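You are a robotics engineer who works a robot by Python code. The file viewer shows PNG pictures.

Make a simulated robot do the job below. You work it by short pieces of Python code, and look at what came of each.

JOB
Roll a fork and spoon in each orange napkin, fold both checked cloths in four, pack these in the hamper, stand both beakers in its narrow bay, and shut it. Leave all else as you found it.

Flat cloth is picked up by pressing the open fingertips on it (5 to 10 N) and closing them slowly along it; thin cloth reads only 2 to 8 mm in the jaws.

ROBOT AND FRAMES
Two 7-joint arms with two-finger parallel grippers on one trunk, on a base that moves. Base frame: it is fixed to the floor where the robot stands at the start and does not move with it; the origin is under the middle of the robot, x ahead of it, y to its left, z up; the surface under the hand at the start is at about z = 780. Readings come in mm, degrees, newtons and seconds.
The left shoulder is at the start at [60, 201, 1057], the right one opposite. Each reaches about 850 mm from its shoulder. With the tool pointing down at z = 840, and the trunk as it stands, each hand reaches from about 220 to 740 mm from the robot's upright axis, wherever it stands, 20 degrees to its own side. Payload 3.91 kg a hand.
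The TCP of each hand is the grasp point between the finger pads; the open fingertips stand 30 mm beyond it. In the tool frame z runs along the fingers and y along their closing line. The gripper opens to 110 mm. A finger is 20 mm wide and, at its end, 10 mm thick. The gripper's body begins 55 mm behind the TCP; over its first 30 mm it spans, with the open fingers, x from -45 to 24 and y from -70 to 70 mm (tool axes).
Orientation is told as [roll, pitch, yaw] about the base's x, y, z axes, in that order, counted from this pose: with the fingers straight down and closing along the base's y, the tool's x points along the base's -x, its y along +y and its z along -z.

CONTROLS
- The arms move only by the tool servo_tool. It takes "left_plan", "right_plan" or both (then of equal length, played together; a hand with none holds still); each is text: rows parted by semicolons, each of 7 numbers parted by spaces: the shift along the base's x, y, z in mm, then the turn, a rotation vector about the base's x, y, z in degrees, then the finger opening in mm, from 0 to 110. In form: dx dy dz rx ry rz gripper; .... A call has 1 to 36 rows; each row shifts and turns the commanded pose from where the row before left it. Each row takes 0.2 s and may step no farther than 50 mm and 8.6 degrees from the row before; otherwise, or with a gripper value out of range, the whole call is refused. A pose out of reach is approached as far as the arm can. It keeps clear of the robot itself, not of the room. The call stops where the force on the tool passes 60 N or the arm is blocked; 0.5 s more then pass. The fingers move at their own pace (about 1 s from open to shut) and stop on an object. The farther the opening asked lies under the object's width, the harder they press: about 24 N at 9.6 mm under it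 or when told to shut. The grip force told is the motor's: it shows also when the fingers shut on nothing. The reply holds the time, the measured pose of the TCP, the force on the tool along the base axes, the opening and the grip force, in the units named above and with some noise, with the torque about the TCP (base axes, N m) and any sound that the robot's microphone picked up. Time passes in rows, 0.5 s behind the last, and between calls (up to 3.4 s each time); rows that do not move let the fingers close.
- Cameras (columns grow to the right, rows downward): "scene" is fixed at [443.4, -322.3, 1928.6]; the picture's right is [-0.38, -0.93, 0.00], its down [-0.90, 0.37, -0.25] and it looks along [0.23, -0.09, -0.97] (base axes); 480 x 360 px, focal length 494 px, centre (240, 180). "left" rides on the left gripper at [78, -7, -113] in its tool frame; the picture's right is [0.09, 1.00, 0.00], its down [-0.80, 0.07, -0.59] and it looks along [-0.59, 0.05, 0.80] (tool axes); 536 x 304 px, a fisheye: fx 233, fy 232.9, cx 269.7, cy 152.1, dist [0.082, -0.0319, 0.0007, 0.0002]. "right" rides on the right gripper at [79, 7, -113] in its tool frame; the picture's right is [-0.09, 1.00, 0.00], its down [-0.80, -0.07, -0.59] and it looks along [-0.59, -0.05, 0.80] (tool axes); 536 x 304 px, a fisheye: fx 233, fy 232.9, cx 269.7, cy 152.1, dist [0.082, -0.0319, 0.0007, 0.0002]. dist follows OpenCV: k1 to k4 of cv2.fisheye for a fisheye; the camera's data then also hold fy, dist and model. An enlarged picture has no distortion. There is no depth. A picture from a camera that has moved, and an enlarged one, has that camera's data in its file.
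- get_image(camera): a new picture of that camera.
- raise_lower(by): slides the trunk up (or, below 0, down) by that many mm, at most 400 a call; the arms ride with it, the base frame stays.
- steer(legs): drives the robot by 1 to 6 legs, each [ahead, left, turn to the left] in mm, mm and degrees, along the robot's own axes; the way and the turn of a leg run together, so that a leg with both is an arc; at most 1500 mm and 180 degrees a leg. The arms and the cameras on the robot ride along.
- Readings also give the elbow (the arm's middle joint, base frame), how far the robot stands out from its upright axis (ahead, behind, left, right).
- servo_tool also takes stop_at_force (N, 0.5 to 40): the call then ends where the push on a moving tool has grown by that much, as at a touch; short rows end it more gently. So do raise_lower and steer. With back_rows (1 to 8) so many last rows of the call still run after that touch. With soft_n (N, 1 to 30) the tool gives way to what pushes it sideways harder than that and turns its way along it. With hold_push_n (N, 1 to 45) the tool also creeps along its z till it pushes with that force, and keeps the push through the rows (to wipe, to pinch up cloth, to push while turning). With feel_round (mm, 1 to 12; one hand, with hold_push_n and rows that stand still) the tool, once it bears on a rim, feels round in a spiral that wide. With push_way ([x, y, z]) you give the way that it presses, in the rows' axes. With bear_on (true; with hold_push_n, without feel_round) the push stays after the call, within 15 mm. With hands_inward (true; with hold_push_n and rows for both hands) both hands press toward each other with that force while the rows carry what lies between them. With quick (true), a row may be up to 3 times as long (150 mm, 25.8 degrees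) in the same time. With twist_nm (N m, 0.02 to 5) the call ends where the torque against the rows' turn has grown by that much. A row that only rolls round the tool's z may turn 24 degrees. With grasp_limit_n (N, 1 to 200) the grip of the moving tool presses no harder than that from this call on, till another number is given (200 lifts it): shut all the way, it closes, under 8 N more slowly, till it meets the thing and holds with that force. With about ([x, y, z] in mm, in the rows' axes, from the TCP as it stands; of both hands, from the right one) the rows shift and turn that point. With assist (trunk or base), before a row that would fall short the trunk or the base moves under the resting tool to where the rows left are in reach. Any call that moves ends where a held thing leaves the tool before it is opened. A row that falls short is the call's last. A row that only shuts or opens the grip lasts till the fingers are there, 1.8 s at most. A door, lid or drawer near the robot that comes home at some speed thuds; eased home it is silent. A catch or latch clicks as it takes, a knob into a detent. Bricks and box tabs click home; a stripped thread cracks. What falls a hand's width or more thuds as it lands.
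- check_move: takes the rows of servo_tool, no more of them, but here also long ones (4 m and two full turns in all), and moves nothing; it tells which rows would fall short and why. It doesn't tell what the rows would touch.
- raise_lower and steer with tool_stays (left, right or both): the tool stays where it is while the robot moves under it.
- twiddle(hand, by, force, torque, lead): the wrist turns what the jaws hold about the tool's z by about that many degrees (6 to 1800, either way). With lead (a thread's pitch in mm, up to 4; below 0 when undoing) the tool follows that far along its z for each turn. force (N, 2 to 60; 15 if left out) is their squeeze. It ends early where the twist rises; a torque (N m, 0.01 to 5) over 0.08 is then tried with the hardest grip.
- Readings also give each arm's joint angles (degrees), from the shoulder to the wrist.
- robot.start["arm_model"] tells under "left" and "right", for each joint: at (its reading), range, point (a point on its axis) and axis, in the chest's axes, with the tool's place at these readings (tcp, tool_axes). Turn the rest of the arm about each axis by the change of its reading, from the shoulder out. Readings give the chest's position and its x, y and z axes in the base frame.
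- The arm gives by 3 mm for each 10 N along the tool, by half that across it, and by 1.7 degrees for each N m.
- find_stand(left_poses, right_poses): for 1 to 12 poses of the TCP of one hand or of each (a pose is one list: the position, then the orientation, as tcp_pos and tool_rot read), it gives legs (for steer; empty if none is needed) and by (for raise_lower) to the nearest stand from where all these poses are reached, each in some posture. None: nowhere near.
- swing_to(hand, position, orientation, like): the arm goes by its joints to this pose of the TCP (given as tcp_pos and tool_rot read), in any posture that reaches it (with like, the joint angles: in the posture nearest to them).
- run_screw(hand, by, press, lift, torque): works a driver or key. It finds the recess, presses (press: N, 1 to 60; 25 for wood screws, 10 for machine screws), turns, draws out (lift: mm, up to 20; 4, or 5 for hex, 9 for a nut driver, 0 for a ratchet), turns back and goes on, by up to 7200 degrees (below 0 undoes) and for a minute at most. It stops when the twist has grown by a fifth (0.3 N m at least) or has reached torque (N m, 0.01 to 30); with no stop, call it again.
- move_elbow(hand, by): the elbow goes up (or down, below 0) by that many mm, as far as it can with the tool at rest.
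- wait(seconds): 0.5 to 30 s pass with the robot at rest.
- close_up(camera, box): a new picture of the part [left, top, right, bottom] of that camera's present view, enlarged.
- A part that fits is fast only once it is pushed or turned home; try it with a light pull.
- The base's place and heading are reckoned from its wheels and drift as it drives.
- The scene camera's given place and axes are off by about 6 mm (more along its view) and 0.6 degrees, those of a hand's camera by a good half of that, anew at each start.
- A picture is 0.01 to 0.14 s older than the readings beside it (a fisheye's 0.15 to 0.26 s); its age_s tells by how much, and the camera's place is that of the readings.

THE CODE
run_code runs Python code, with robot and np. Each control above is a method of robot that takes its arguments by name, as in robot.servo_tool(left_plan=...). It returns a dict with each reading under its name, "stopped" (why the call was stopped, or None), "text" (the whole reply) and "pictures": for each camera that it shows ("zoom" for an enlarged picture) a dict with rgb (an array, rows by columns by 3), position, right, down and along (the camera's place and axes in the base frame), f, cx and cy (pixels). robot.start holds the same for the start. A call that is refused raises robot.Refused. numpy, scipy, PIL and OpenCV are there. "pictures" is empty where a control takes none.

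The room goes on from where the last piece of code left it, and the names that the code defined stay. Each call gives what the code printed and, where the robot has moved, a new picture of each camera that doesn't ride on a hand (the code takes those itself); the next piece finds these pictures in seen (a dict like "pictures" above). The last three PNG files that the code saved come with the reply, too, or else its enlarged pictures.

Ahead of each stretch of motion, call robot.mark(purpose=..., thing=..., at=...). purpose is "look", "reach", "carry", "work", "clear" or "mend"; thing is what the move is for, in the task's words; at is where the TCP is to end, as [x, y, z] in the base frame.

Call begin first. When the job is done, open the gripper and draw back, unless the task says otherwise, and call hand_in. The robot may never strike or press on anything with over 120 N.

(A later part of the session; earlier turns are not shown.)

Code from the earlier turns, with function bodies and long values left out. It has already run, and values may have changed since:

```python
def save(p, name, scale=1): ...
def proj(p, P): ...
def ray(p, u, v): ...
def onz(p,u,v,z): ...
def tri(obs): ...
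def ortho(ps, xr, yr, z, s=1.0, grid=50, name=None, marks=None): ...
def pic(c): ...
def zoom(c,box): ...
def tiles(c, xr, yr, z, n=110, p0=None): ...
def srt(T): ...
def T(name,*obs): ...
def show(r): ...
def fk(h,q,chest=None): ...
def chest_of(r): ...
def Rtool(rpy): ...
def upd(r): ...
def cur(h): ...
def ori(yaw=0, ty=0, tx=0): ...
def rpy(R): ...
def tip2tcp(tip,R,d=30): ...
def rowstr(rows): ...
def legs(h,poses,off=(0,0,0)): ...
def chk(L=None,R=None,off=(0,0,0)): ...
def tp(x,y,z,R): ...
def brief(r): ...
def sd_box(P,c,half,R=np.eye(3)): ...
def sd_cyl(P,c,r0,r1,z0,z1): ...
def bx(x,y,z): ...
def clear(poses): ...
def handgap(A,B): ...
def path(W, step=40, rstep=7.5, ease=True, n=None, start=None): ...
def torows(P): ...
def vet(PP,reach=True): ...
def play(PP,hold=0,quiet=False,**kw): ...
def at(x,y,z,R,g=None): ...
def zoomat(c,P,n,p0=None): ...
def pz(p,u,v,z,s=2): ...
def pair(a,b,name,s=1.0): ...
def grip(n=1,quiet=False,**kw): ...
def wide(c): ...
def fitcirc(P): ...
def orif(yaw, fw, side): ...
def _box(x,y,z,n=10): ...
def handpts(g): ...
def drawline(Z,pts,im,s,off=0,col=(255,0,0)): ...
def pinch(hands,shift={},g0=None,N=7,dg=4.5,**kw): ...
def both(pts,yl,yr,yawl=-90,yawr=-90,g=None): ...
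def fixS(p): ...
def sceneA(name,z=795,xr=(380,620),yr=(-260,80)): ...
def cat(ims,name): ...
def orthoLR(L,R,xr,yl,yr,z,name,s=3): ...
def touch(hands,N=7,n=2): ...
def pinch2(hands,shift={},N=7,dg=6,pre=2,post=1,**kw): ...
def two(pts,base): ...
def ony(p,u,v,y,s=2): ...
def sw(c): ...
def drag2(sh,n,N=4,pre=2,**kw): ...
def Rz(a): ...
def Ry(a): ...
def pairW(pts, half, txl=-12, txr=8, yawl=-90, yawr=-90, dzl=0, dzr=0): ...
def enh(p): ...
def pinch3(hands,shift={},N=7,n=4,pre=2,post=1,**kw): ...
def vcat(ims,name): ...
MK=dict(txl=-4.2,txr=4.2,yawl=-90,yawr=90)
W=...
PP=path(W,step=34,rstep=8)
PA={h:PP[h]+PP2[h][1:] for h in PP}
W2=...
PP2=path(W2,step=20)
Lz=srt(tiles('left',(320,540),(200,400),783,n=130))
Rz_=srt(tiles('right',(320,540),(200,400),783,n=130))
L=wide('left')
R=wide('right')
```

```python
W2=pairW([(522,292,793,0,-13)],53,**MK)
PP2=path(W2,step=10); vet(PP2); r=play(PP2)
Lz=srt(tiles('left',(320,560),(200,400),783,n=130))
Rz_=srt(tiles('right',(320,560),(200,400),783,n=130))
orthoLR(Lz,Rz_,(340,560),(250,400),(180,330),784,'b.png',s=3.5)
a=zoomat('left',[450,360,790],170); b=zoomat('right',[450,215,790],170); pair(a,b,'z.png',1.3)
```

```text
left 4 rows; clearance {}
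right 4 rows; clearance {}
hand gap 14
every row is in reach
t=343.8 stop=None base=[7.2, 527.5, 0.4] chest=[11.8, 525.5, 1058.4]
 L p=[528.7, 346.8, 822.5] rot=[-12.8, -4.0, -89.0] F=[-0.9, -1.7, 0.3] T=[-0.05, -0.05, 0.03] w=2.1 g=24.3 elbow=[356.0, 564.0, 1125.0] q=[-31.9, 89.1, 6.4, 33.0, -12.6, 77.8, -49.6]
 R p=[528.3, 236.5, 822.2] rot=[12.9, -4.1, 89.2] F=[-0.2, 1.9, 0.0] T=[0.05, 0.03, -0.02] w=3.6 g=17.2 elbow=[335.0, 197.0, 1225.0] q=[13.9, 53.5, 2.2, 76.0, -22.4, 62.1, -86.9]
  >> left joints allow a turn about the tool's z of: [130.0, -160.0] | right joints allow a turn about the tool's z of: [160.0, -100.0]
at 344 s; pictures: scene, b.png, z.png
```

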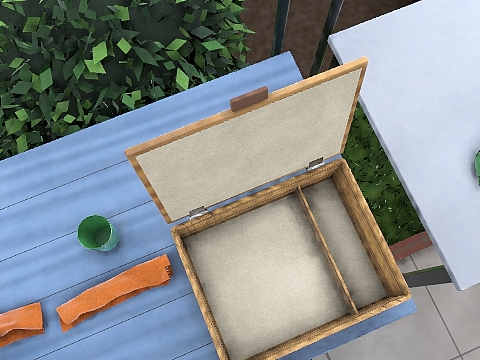

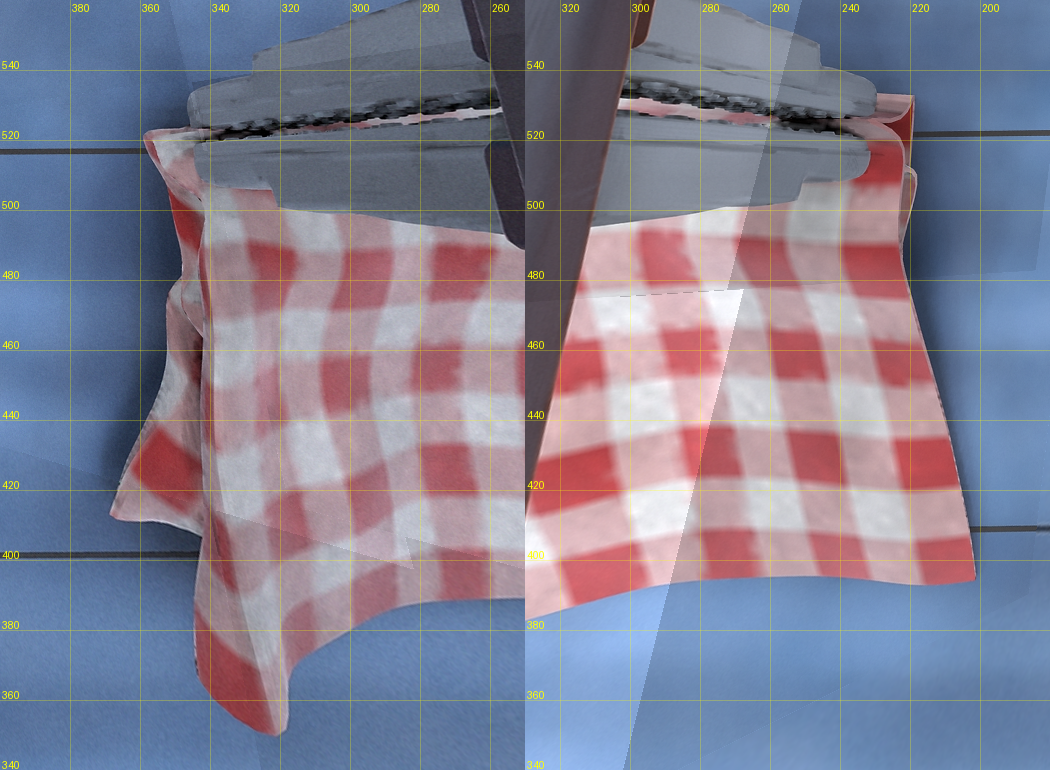

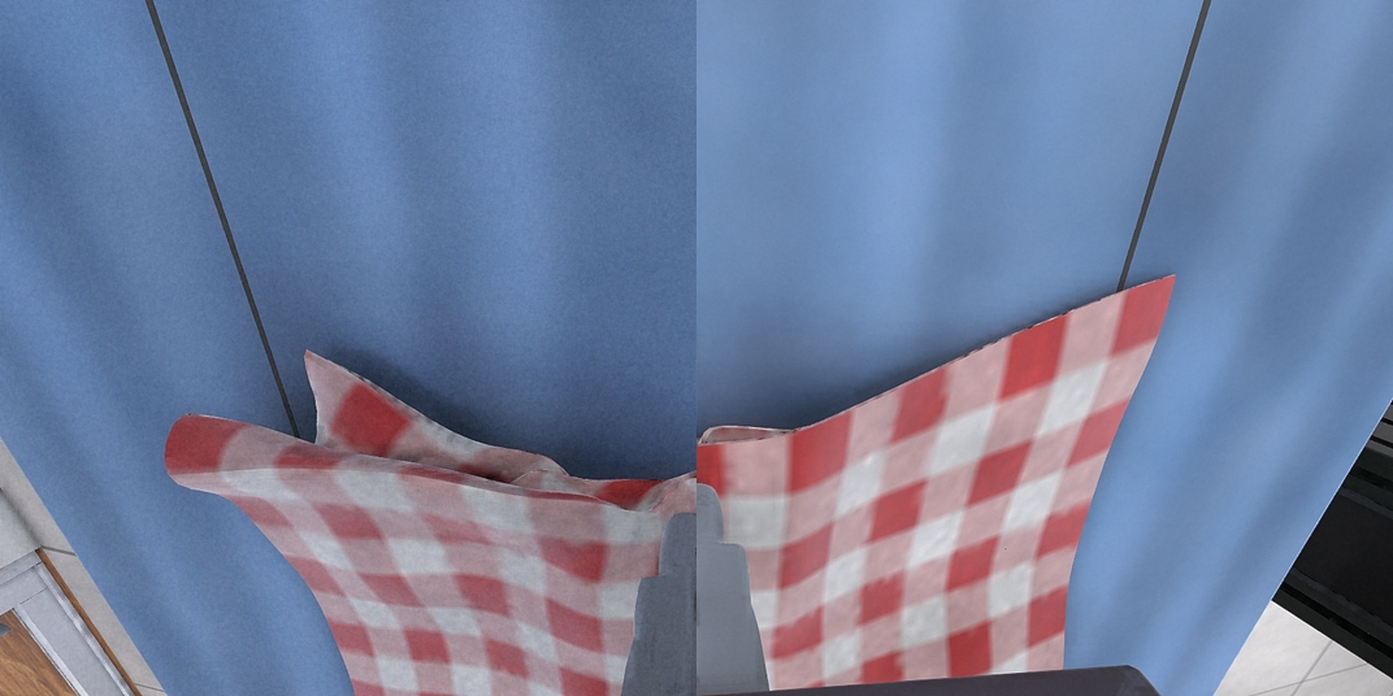

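```python
robot.mark(purpose='clear',thing='red checked cloth',at=[540,347,890])
r=grip(1,quiet=True,left=16,right=17)
W2=pairW([(530,292,790,0,-9,18,18),(548,292,789.5,0,-4,18,18),(552,292,810,0,-1,20,20),(520,300,865,0,0,24,24)],53,**MK)
PP2=path(W2,step=14); vet(PP2); r=play(PP2)
Lz=srt(tiles('left',(340,570),(200,400),783,n=110))
Rz_=srt(tiles('right',(340,570),(180,400),783,n=110))
orthoLR(Lz,Rz_,(340,570),(240,400),(180,340),785,'b.png',s=3.5)
L=wide('left'); R=wide('right'); pair(L,R,'lr.png',1.3)
```

```text
left 9 rows; clearance {}
right 9 rows; clearance {}
hand gap 15
every row is in reach
t=347.7 stop=None base=[7.2, 527.5, 0.4] chest=[11.7, 525.6, 1058.4]
 L p=[519.5, 355.3, 895.6] rot=[-0.1, -4.3, -90.0] F=[-0.1, 0.4, -0.3] T=[-0.06, -0.03, 0.01] w=23.1 g=0.1 elbow=[325.0, 585.0, 1224.0] q=[-36.9, 71.7, 2.8, 55.5, -16.8, 63.7, -43.3]
 R p=[520.2, 245.6, 894.7] rot=[-0.1, -3.8, 89.8] F=[-0.1, 0.7, -0.5] T=[-0.08, 0.0, 0.0] w=24.0 g=0.0 elbow=[275.0, 195.0, 1294.0] q=[11.9, 38.1, 3.5, 90.4, -23.7, 51.1, -83.7]
  >> left joints allow a turn about the tool's z of: [140.0, -150.0] | right joints allow a turn about the tool's z of: [160.0, -100.0]
at 348 s; pictures: scene, b.png, lr.png
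```

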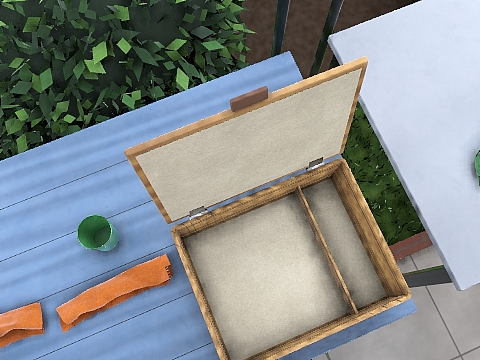

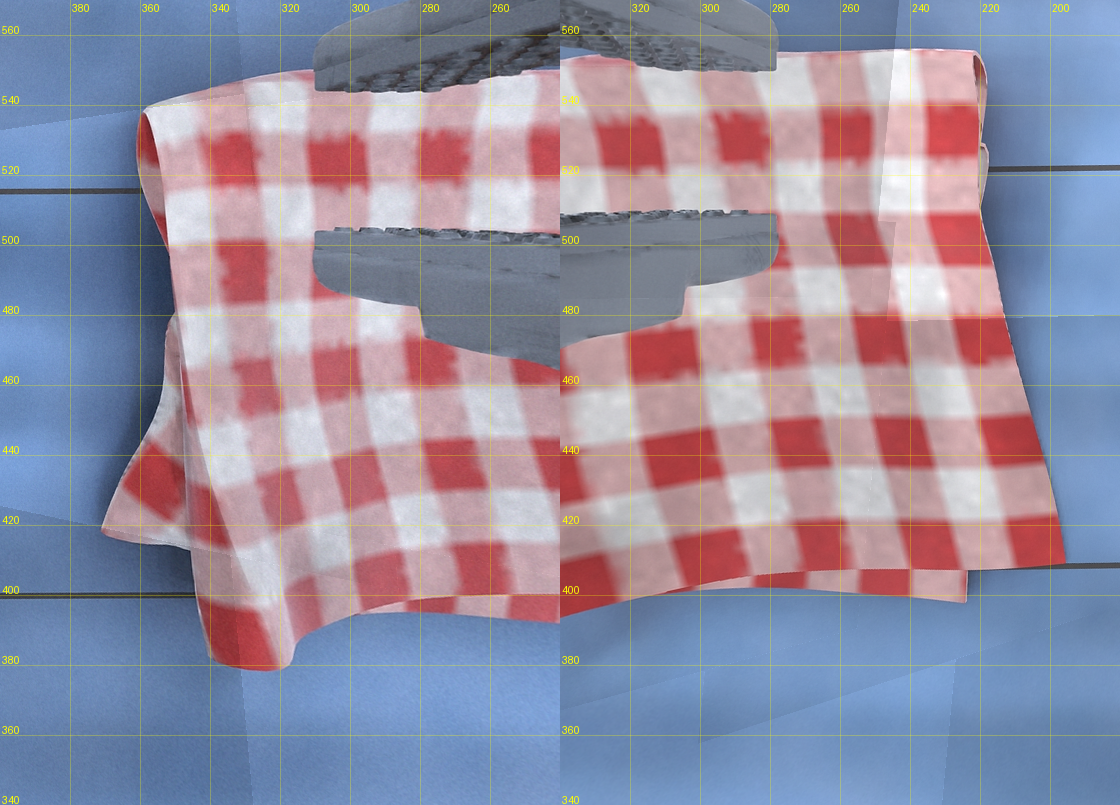

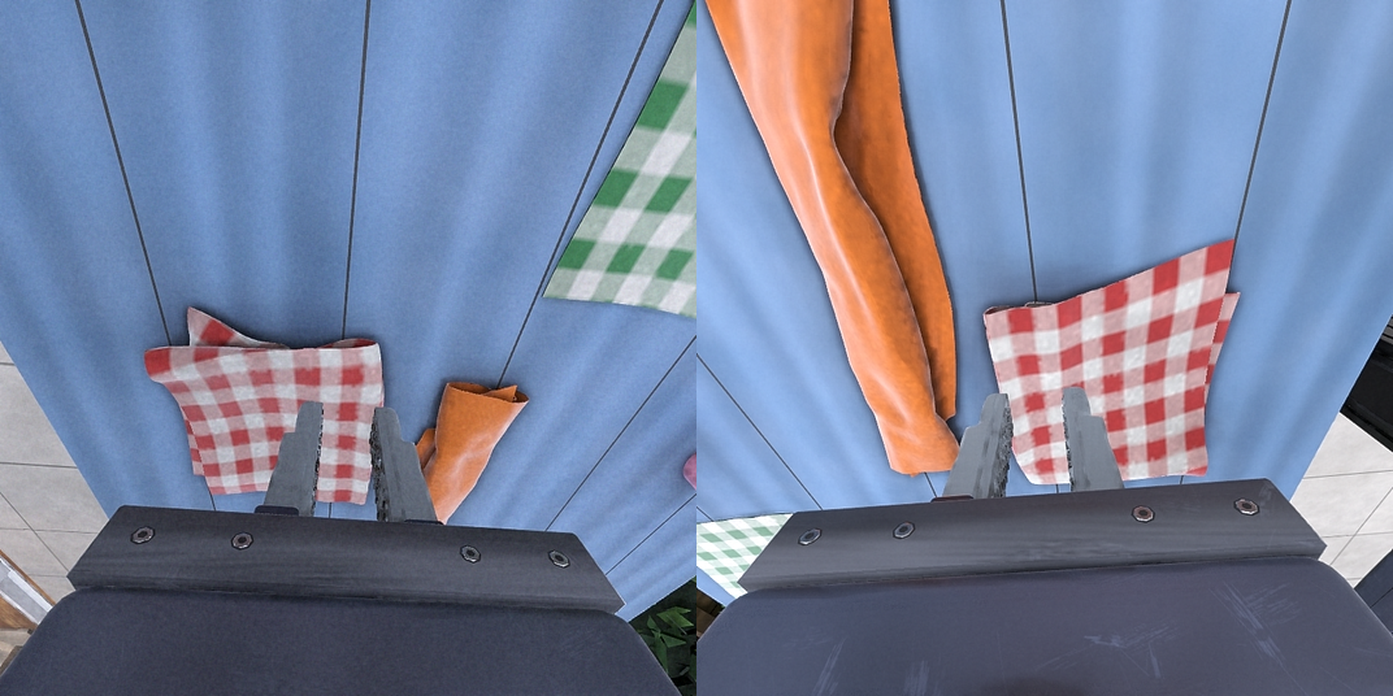

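```python
a=zoomat('left',[400,345,800],80); b=zoomat('right',[400,345,800],80); pair(a,b,'z.png',1.3)
print(a['position'],b['position'])
ZA,ZB=a,b
```

```text
[ 513.1  442.6 1002.7] [ 513.   160.4 1002.6]
at 348 s; pictures: z.png
```

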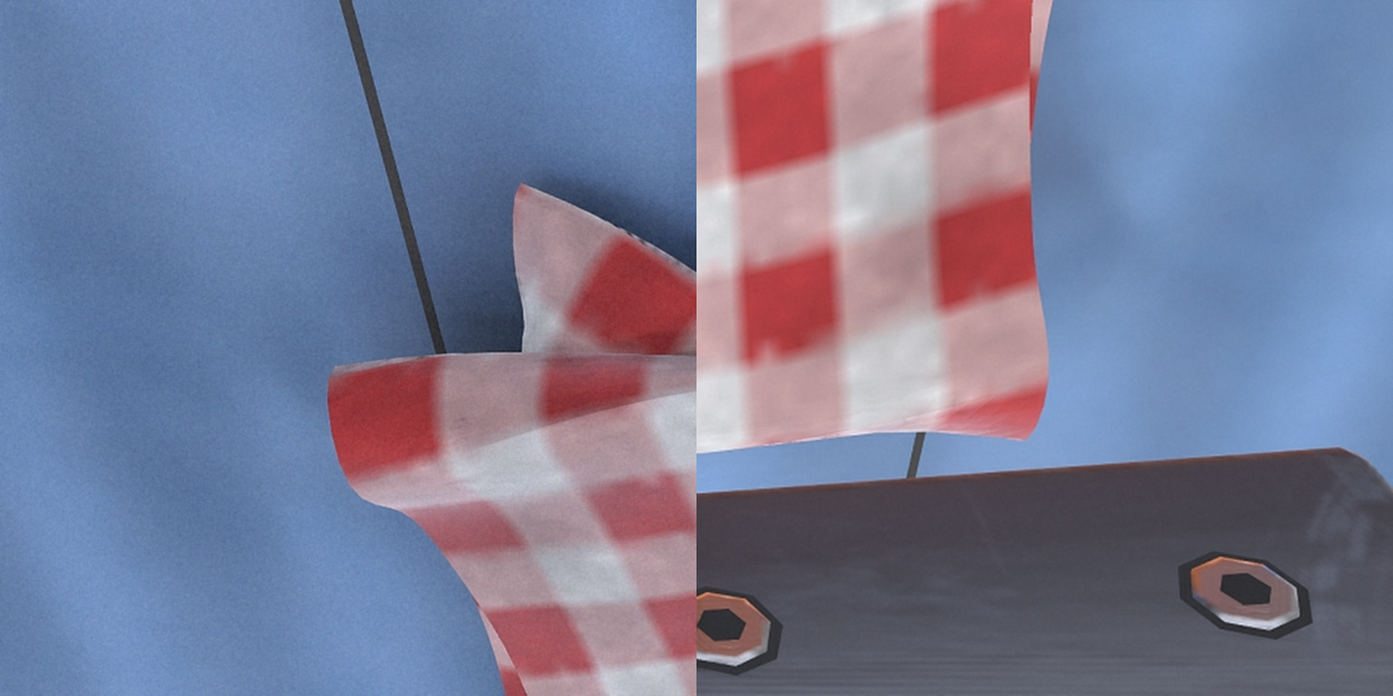

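```python
for (u,v),(u2,v2) in [((335,440),(1025,438)),((345,475),(1040,420)),((400,510),(1047,350))]:
    print(tri([(ZA,u/1.3,v/1.3),(ZB,u2/1.3-536,v2/1.3)]))
```

```text
(array([403.2, 346.5, 818.8]), [np.float64(2.9386170896096293), np.float64(2.938617089609678)])
(array([402.9, 341.6, 819.8]), [np.float64(2.396472965634528), np.float64(2.396472965634418)])
(array([403.3, 332.6, 813.3]), [np.float64(0.6463957815572309), np.float64(0.6463957815573783)])
at 348 s; pictures: none, as the robot has not moved
```

```python
robot.mark(purpose='work',thing='red checked cloth: smooth the spine flat',at=[440,380,818])
Rk=ori(-90,0,-16)
W={'left':[at(462,312,835,ori(-90,0,-13),44),at(442,298,796,Rk,46),at(440,306,788.5,Rk,46),at(440,340,788,Rk,46),at(440,372,788,Rk,46),at(450,392,815,ori(-90,0,-12),40),at(480,410,860,ori(-90,0,-6),30)]}
PP=path(W,step=16); vet(PP); r=play(PP)
Lz=srt(tiles('left',(340,570),(200,420),783,n=110))
Rz_=srt(tiles('right',(340,570),(180,400),783,n=110))
orthoLR(Lz,Rz_,(360,570),(240,420),(180,390),785,'b.png',s=3)
L=wide('left'); R=wide('right'); pair(L,R,'lr.png',1.3)
```

```text
left 20 rows; clearance {}
hand gap 11
every row is in reach
t=352.1 stop=None base=[7.2, 527.5, 0.4] chest=[11.5, 525.8, 1058.0]
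 L p=[479.3, 412.9, 889.8] rot=[0.1, -6.0, -90.0] F=[-1.0, 0.2, -0.1] T=[-0.04, -0.15, 0.02] w=31.2 g=0.1 elbow=[310.0, 631.0, 1273.0] q=[-34.5, 60.3, 1.6, 78.4, -16.8, 50.7, -43.2]
 R p=[520.3, 245.4, 894.7] rot=[-0.1, -3.7, 89.7] F=[-0.1, 0.3, -0.3] T=[-0.05, 0.0, 0.0] w=24.0 g=0.1 elbow=[275.0, 195.0, 1294.0] q=[11.9, 38.0, 3.5, 90.4, -23.8, 51.2, -83.7]
  >> left joints allow a turn about the tool's z of: [150.0, -260.0]
at 352 s; pictures: scene, b.png, lr.png
```

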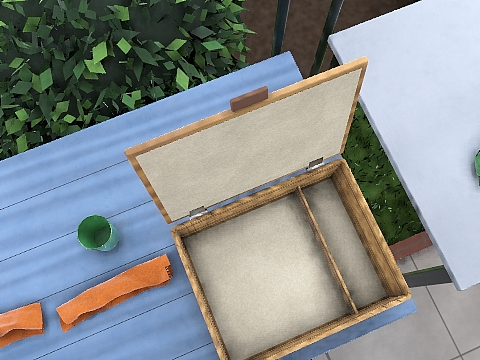

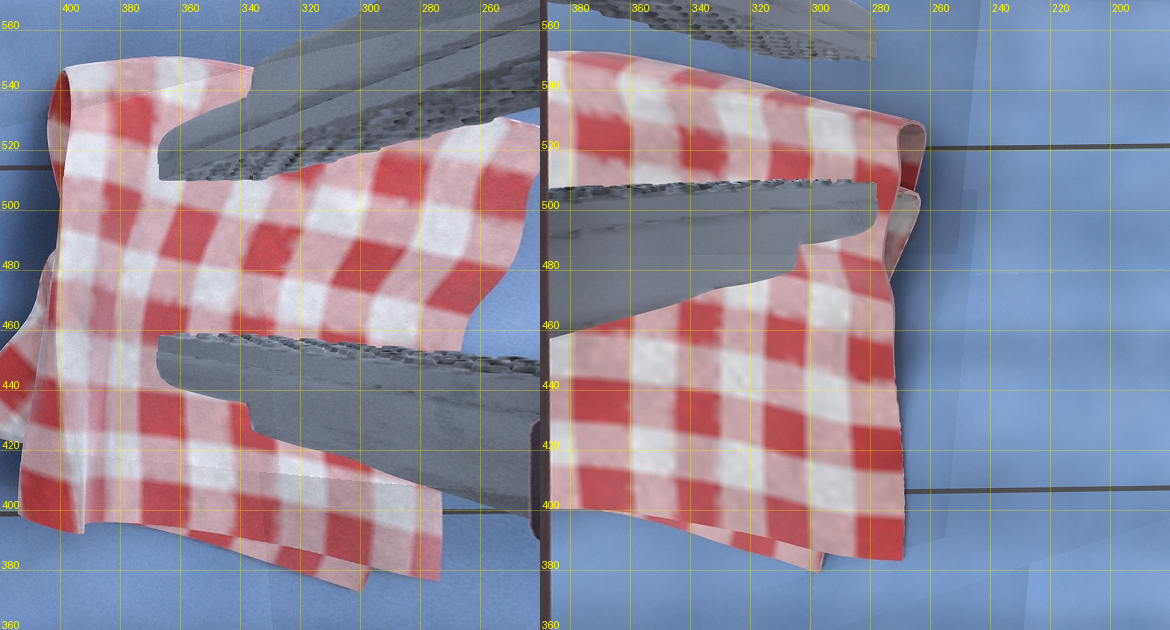

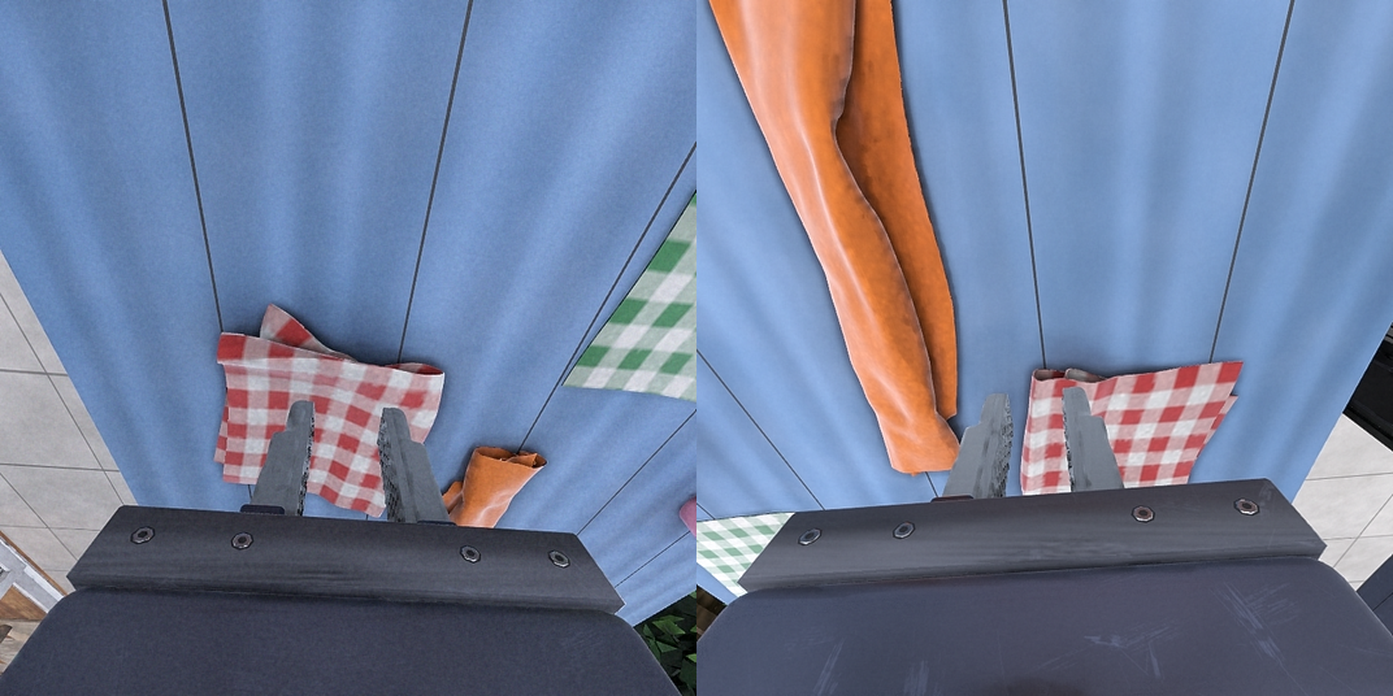

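```python
robot.mark(purpose='reach',thing='green checked cloth',at=[676,630,812])
W={'left':[at(560,530,865,ori(-90,0,-3),33),at(660,620,830,ori(-90),33),at(676,630,800,ori(-90),33)],
   'right':[at(590,350,870,ori(90,0,2),33),at(662,438,830,ori(90),33),at(674,450,800,ori(90),33)]}
PP=path(W,step=34); vet(PP); r=play(PP)
Lz=srt(tiles('left',(600,980),(540,730),781,n=130))
Rz_=srt(tiles('right',(600,980),(360,560),781,n=130))
orthoLR(Lz,Rz_,(600,980),(540,730),(350,540),781,'b.png',s=2.2)
```

```text
left 11 rows; clearance {}
right 11 rows; clearance {}
hand gap 60
every row is in reach
t=355.5 stop=None base=[7.2, 527.5, 0.4] chest=[12.5, 526.9, 1057.9]
 L p=[676.9, 630.4, 829.7] rot=[-0.2, -0.1, -90.1] F=[-0.6, 0.4, -0.4] T=[-0.05, -0.09, 0.01] w=31.2 g=0.0 elbow=[394.0, 712.0, 1147.0] q=[-8.4, 76.8, -0.4, 38.1, -20.7, 69.3, -74.1]
 R p=[673.6, 448.7, 830.2] rot=[0.1, -0.3, 90.0] F=[-0.3, 0.4, 0.1] T=[-0.05, -0.03, 0.01] w=34.2 g=0.1 elbow=[396.0, 348.0, 1147.0] q=[-8.7, 77.0, 3.6, 39.0, -24.7, 69.3, -70.2]
  >> left joints allow a turn about the tool's z of: [100.0, -260.0] | right joints allow a turn about the tool's z of: [260.0, -110.0]
at 356 s; pictures: scene, b.png
```

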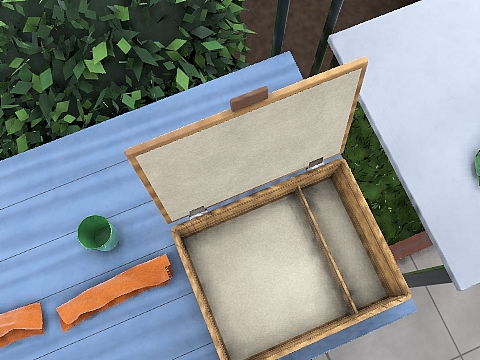

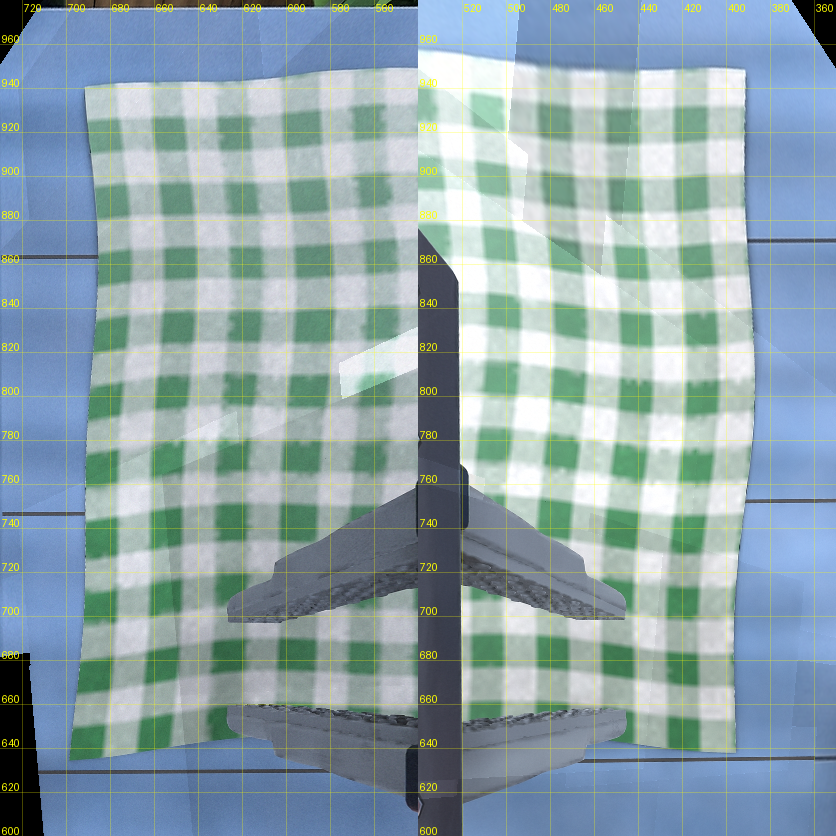

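```python
PP=path({'left':[at(677,630,782.3,ori(-90),33)],'right':[at(674,449,782.3,ori(90),33)]},step=12); play(PP,quiet=True)
robot.mark(purpose='carry',thing='green checked cloth',at=[548,653,812])
r=drag2({'left':(-129,22,0),'right':(-129,22,0)},9,N=4)
robot.mark(purpose='reach',thing='middle of the green checked cloth',at=[664,652,835])
W={'left':[at(552,652,800,ori(-90),33),at(610,652,815,ori(-90),33),at(664,652,806,ori(-90),33)],
   'right':[at(549,471,800,ori(90),33),at(610,472,815,ori(90),33),at(664,474,806,ori(90),33)]}
PP=path(W,step=26); vet(PP); r=play(PP)
Lz=srt(tiles('left',(480,850),(560,750),781,n=130))
Rz_=srt(tiles('right',(480,850),(380,580),781,n=130))
orthoLR(Lz,Rz_,(480,850),(570,750),(370,560),781,'b.png',s=2.6)
```

```text
t=359.6 stop=None base=[7.2, 527.5, 0.4] chest=[11.6, 527.1, 1058.0]
 L p=[548.3, 650.8, 811.8] rot=[0.1, 0.0, -89.9] F=[1.1, 0.1, 3.8] T=[0.01, 0.03, 0.0] w=33.0 g=0.1 elbow=[350.0, 745.1, 1243.0] q=[-10.0, 58.1, -4.0, 83.5, -24.3, 43.7, -64.1]
 R p=[545.5, 471.3, 811.8] rot=[0.1, 0.1, 90.2] F=[0.9, 0.4, 4.0] T=[-0.01, 0.12, 0.0] w=33.3 g=0.1 elbow=[359.0, 341.0, 1234.0] q=[-14.2, 61.7, 0.1, 80.5, -27.6, 46.4, -54.9]
  >> left joints allow a turn about the tool's z of: [130.0, -290.0] | right joints allow a turn about the tool's z of: [280.0, -130.0]
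left 7 rows; clearance {}
right 7 rows; clearance {}
hand gap 58
every row is in reach
t=361.5 stop=None base=[7.2, 527.5, 0.4] chest=[12.4, 527.1, 1058.0]
 L p=[662.8, 652.8, 834.0] rot=[0.0, 0.0, -90.0] F=[-0.8, -0.1, -0.3] T=[0.01, -0.11, 0.01] w=33.3 g=0.0 elbow=[387.0, 731.0, 1171.0] q=[-6.8, 71.8, -0.5, 46.8, -21.6, 65.3, -73.9]
 R p=[663.9, 474.1, 834.0] rot=[0.2, 0.1, 90.2] F=[-0.3, 0.3, 0.2] T=[-0.04, -0.04, 0.0] w=33.3 g=0.0 elbow=[393.0, 362.0, 1153.0] q=[-11.3, 76.7, 3.4, 40.7, -24.7, 69.0, -67.4]
  >> left joints allow a turn about the tool's z of: [100.0, -270.0] | right joints allow a turn about the tool's z of: [260.0, -110.0]
at 361 s; pictures: scene, b.png
```

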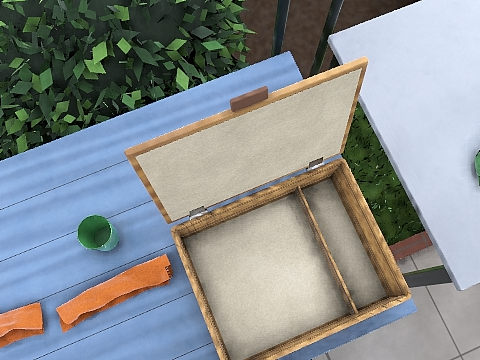

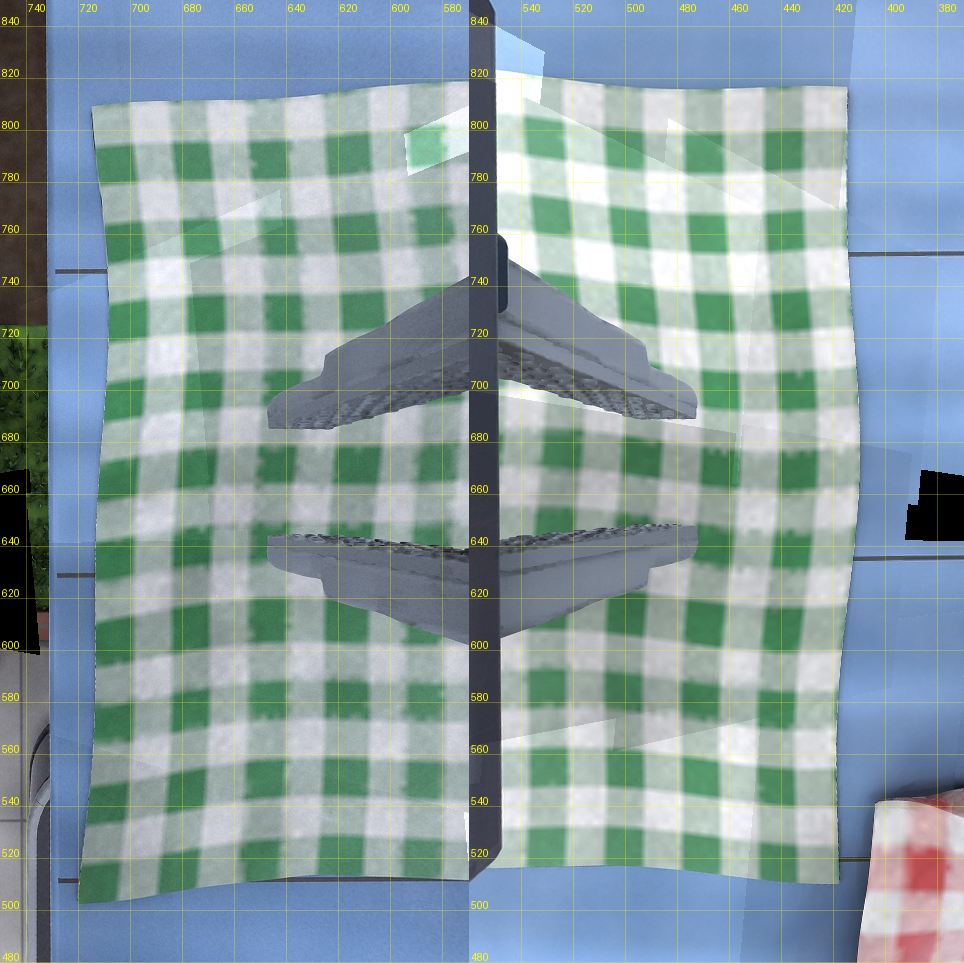

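```python
PP=path({'left':[at(663,654,782.3,ori(-90),33)],'right':[at(661,475,782.3,ori(89),33)]},step=12); play(PP,quiet=True)
r=pinch3(['left','right'])
if min(r['left_width'],r['right_width'])>1.2 and max(r['left_width'],r['right_width'])<3:
    robot.mark(purpose='work',thing='green checked cloth: first fold',at=[455,654,972])
    MK0=dict(txl=0,txr=0,yawl=-90,yawr=90)
    W=pairW([(650,564.5,832,0,0),(590,565,905,0,-1),(510,566,942,0,-4),(452,567,944,0,-8)],89.5,**MK0)
    PP=path(W,step=30); vet(PP); r=play(PP)
L=sw('left'); R=sw('right'); pair(L,R,'lr.png',1.3)
```

```text
t=364.6 stop=None base=[7.2, 527.5, 0.4] chest=[11.3, 527.0, 1058.0]
 L p=[664.2, 653.3, 811.5] rot=[0.3, 0.1, -89.9] F=[-0.7, 0.2, 7.0] T=[0.05, -0.11, 0.01] w=2.1 g=22.7 elbow=[392.0, 729.0, 1156.0] q=[-6.1, 74.4, -0.7, 45.6, -21.8, 63.5, -74.0]
 R p=[661.5, 474.9, 811.5] rot=[-0.4, -0.1, 88.6] F=[-1.6, -0.5, 7.5] T=[-0.09, 0.06, 0.0] w=2.1 g=24.5 elbow=[395.0, 361.9, 1144.0] q=[-10.8, 78.4, 2.9, 41.6, -24.7, 65.8, -65.5]
  >> left joints allow a turn about the tool's z of: [100.0, -270.0] | right joints allow a turn about the tool's z of: [260.0, -110.0]
left 11 rows; clearance {}
right 11 rows; clearance {}
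hand gap 58
every row is in reach
t=367.3 stop=None base=[7.2, 527.5, 0.4] chest=[11.3, 527.1, 1058.0]
 L p=[456.1, 656.8, 970.0] rot=[-8.3, -0.1, -90.1] F=[-0.9, -0.4, -0.4] T=[-0.04, -0.15, 0.02] w=2.1 g=22.8 elbow=[250.0, 784.0, 1338.0] q=[-13.9, 33.8, 1.2, 95.6, -19.4, 65.7, -63.7]
 R p=[455.2, 477.6, 971.1] rot=[7.9, -0.2, 90.0] F=[-0.1, 1.2, -0.5] T=[-0.06, -0.01, 0.0] w=2.1 g=24.0 elbow=[272.0, 303.0, 1329.0] q=[-19.3, 39.1, 6.2, 91.7, -20.0, 66.6, -52.9]
  >> left joints allow a turn about the tool's z of: [140.0, -300.0] | right joints allow a turn about the tool's z of: [290.0, -140.0]
at 367 s; pictures: scene, lr.png
```

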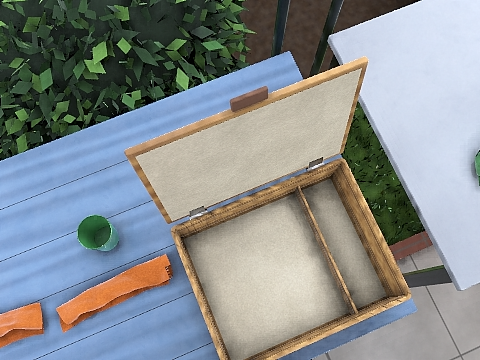

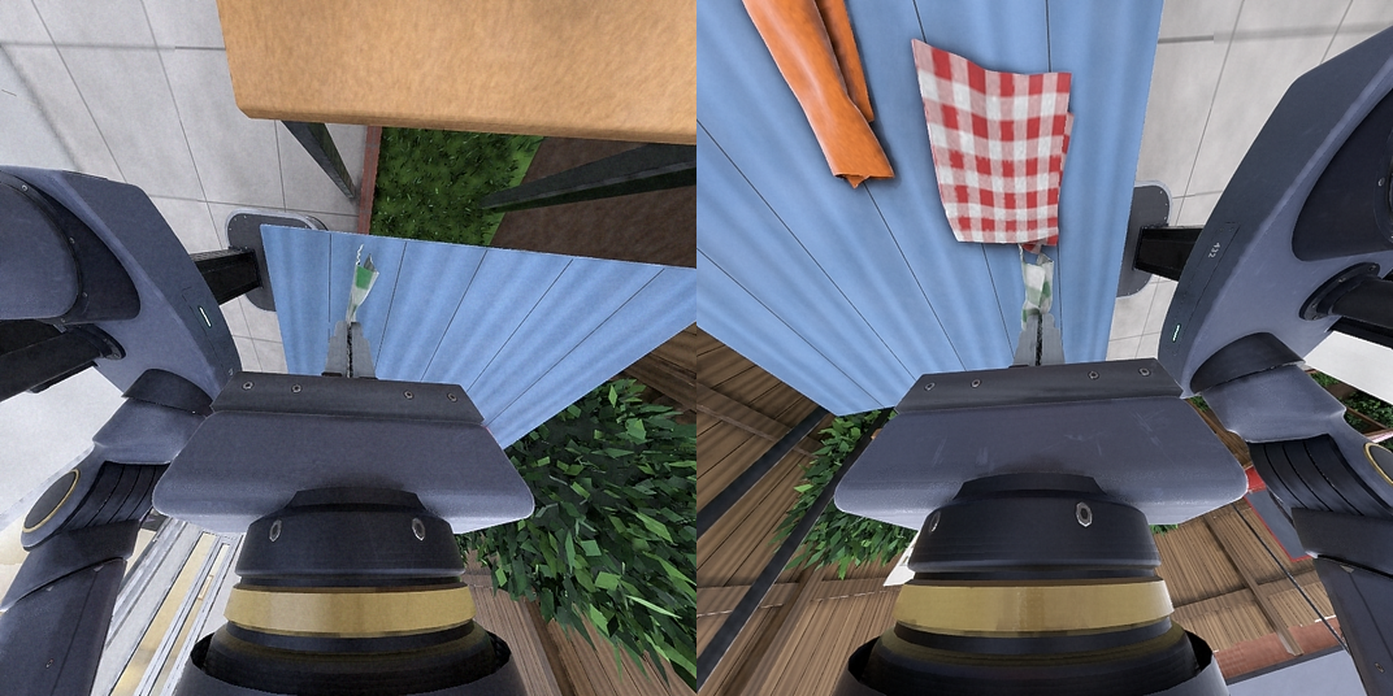

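```python
robot.mark(purpose='work',thing='green checked cloth: lay down the first fold',at=[640,657,820])
W=pairW([(471,568,933,0,-11),(505,569,908,0,-15),(548,569,870,0,-17),(590,569,828,0,-16),(620,569,802,0,-14),(633,569,791,0,-13)],89.5,**MK0)
PP=path(W,step=22); vet(PP); r=play(PP)
Lz=srt(tiles('left',(440,680),(560,750),783,n=130))
Rz_=srt(tiles('right',(440,680),(380,580),783,n=130))
orthoLR(Lz,Rz_,(440,680),(570,750),(370,560),782,'b.png',s=2.6)
```

```text
left 12 rows; clearance {}
right 12 rows; clearance {}
hand gap 59
every row is in reach
t=370.6 stop=None base=[7.2, 527.5, 0.4] chest=[12.5, 527.1, 1058.0]
 L p=[639.1, 658.5, 820.0] rot=[-13.0, 0.1, -90.2] F=[-0.7, -0.9, -0.1] T=[0.01, -0.11, 0.01] w=2.1 g=22.4 elbow=[398.0, 725.0, 1132.0] q=[-5.3, 78.4, 0.3, 35.6, -19.0, 81.8, -77.5]
 R p=[640.8, 479.5, 819.2] rot=[13.0, 0.1, 90.0] F=[-0.5, 1.2, 0.7] T=[-0.06, -0.04, 0.02] w=2.1 g=24.6 elbow=[401.0, 378.0, 1106.0] q=[-10.9, 85.4, 4.1, 26.0, -20.5, 86.4, -71.0]
  >> left joints allow a turn about the tool's z of: [100.0, -260.0] | right joints allow a turn about the tool's z of: [250.0, -100.0]
at 371 s; pictures: scene, b.png
```

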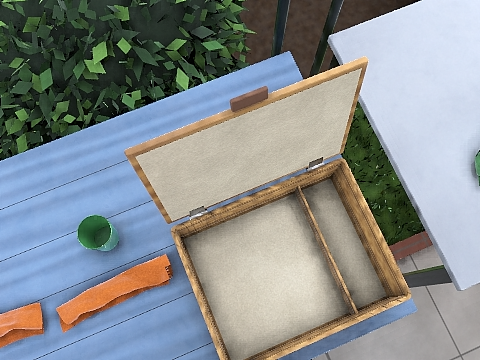

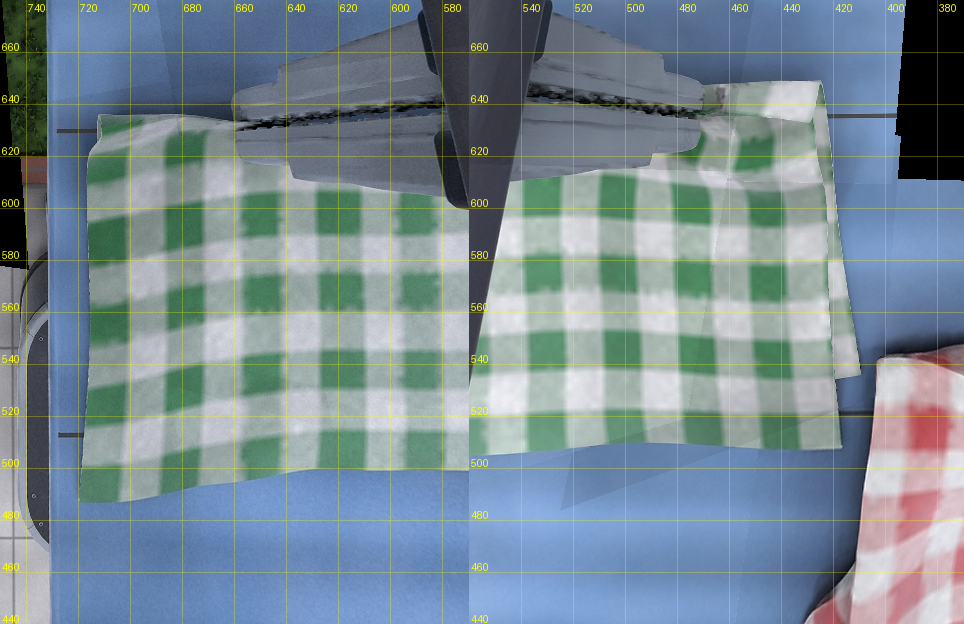

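```python
robot.mark(purpose='mend',thing='green checked cloth: even out the first fold',at=[670,657,820])
W=pairW([(622,569,825,0,-10),(614,569,852,0,-9),(632,569,835,0,-7),(655,569,806,0,-4),(669,569,790,0,-2)],89.5,**MK0)
PP=path(W,step=18); vet(PP)
a=at(680,569,784,ori(-180,-4.2),33); print(robot.find_stand(left_poses=[list(a[0])+list(rpy(a[1]))])['text'])
r=play(PP)
Lz=srt(tiles('left',(480,720),(560,750),783,n=130))
Rz_=srt(tiles('right',(480,720),(380,580),783,n=130))
orthoLR(Lz,Rz_,(480,720),(570,750),(370,560),782,'b.png',s=2.6)
```

```text
left 10 rows; clearance {}
right 10 rows; clearance {}
hand gap 58
every row is in reach
legs: [[0.0, 0.0, -60.0]]
by: 0.0
t=373.0 stop=None base=[7.2, 527.5, 0.4] chest=[12.5, 527.1, 1058.0]
 L p=[671.0, 658.6, 820.3] rot=[-2.2, 0.1, -89.7] F=[-0.6, -0.6, 0.0] T=[0.0, -0.05, 0.01] w=2.1 g=22.7 elbow=[395.0, 728.0, 1144.0] q=[-5.6, 76.3, -0.3, 39.2, -20.9, 70.0, -75.9]
 R p=[669.8, 479.7, 820.5] rot=[2.0, 0.2, 90.0] F=[-0.3, 1.3, -0.1] T=[-0.09, 0.01, 0.01] w=2.1 g=23.9 elbow=[398.0, 374.0, 1127.0] q=[-11.5, 81.7, 2.7, 32.7, -23.0, 73.3, -69.1]
  >> left joints allow a turn about the tool's z of: [100.0, -260.0] | right joints allow a turn about the tool's z of: [250.0, -110.0]
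at 373 s; pictures: scene, b.png
```

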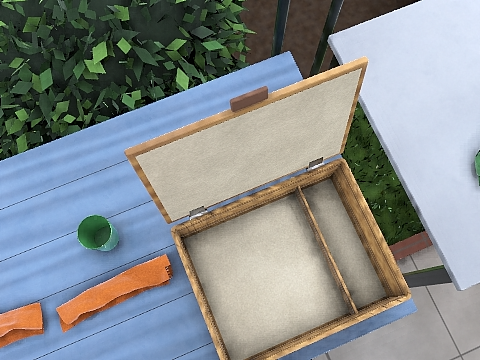

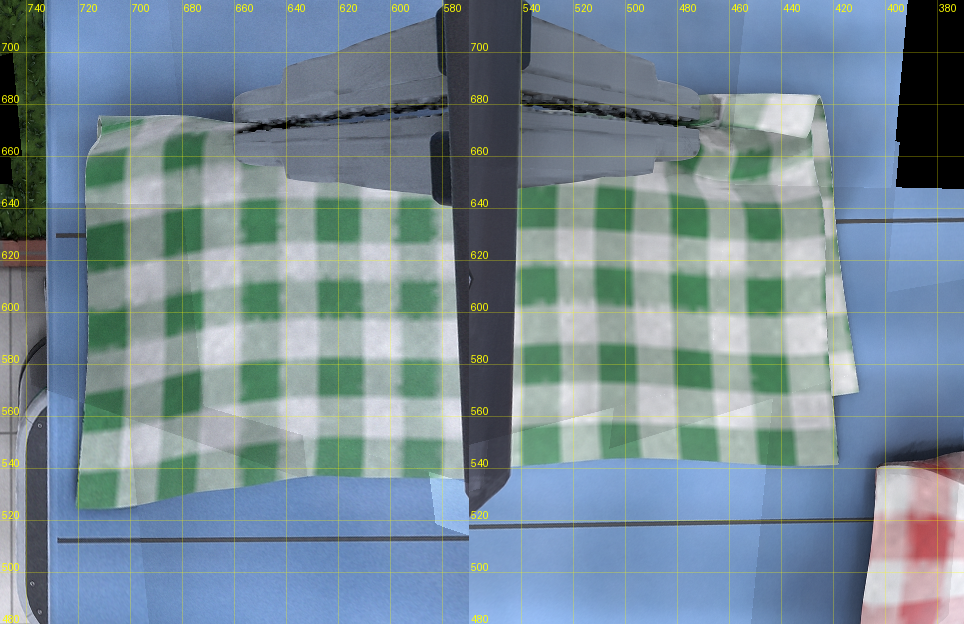

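```python
a=zoomat('right',[660,425,788],75); b=zoomat('right',[580,420,783],85); pair(a,b,'z.png',1.5)
a=zoomat('left',[650,715,788],90); b=zoomat('left',[560,718,783],90); pair(a,b,'z2.png',1.3)
```

```text
at 373 s; pictures: z.png, z2.png
```

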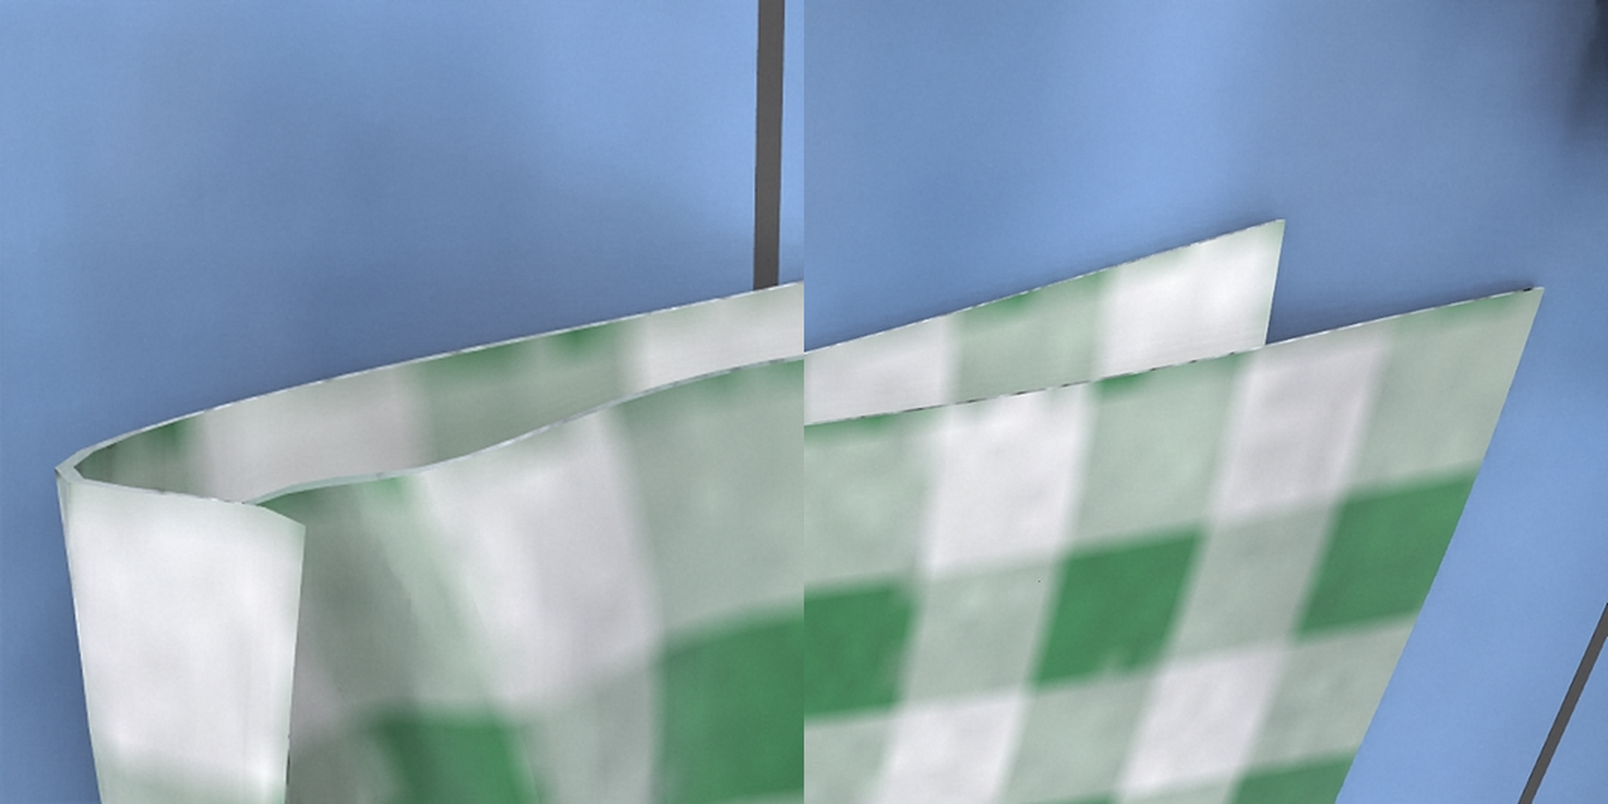

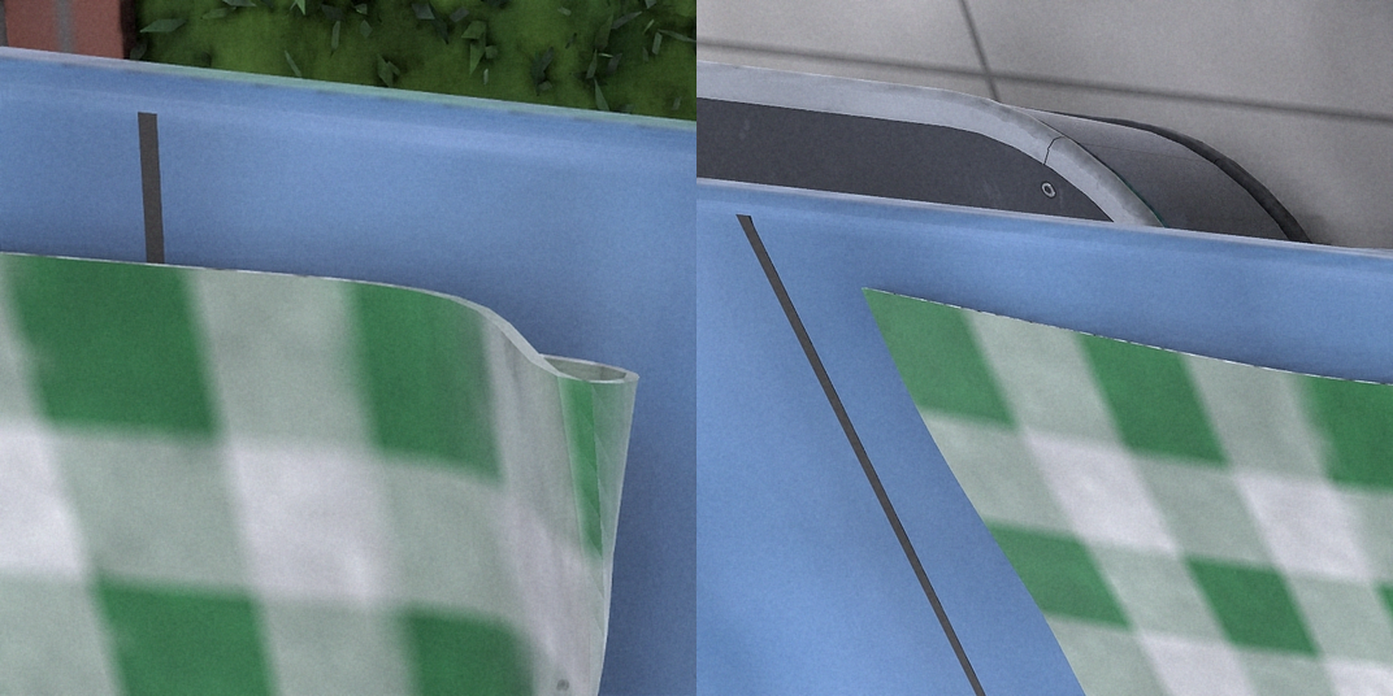

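```python
robot.mark(purpose='mend',thing='green checked cloth: even out the first fold',at=[440,665,975])
W=pairW([(655,569,830,0,-3),(615,570,905,0,-4),(550,573,945,0,-7),(440,578,950,0,-14)],89.7,**MK0)
PP=path(W,step=28); vet(PP); r=play(PP)
a=zoomat('right',[440,425,880],110); b=zoomat('left',[440,730,880],110); pair(a,b,'z.png',1.3)
```

```text
left 13 rows; clearance {}
right 13 rows; clearance {}
hand gap 58
every row is in reach
t=376.4 stop=None base=[7.2, 527.5, 0.4] chest=[11.4, 527.2, 1058.0]
 L p=[446.6, 667.7, 978.8] rot=[-14.0, 0.1, -90.3] F=[-0.2, -1.7, -0.4] T=[-0.02, -0.05, 0.01] w=2.1 g=23.1 elbow=[252.0, 789.0, 1335.0] q=[-12.1, 34.0, 1.9, 93.3, -17.5, 72.6, -66.1]
 R p=[446.9, 487.8, 978.9] rot=[13.9, -0.3, 90.0] F=[-0.2, 1.7, -0.1] T=[0.03, -0.03, -0.01] w=2.1 g=24.2 elbow=[280.0, 310.0, 1323.0] q=[-19.6, 41.2, 6.7, 87.9, -16.2, 73.3, -54.0]
  >> left joints allow a turn about the tool's z of: [140.0, -300.0] | right joints allow a turn about the tool's z of: [290.0, -150.0]
at 377 s; pictures: scene, z.png
```

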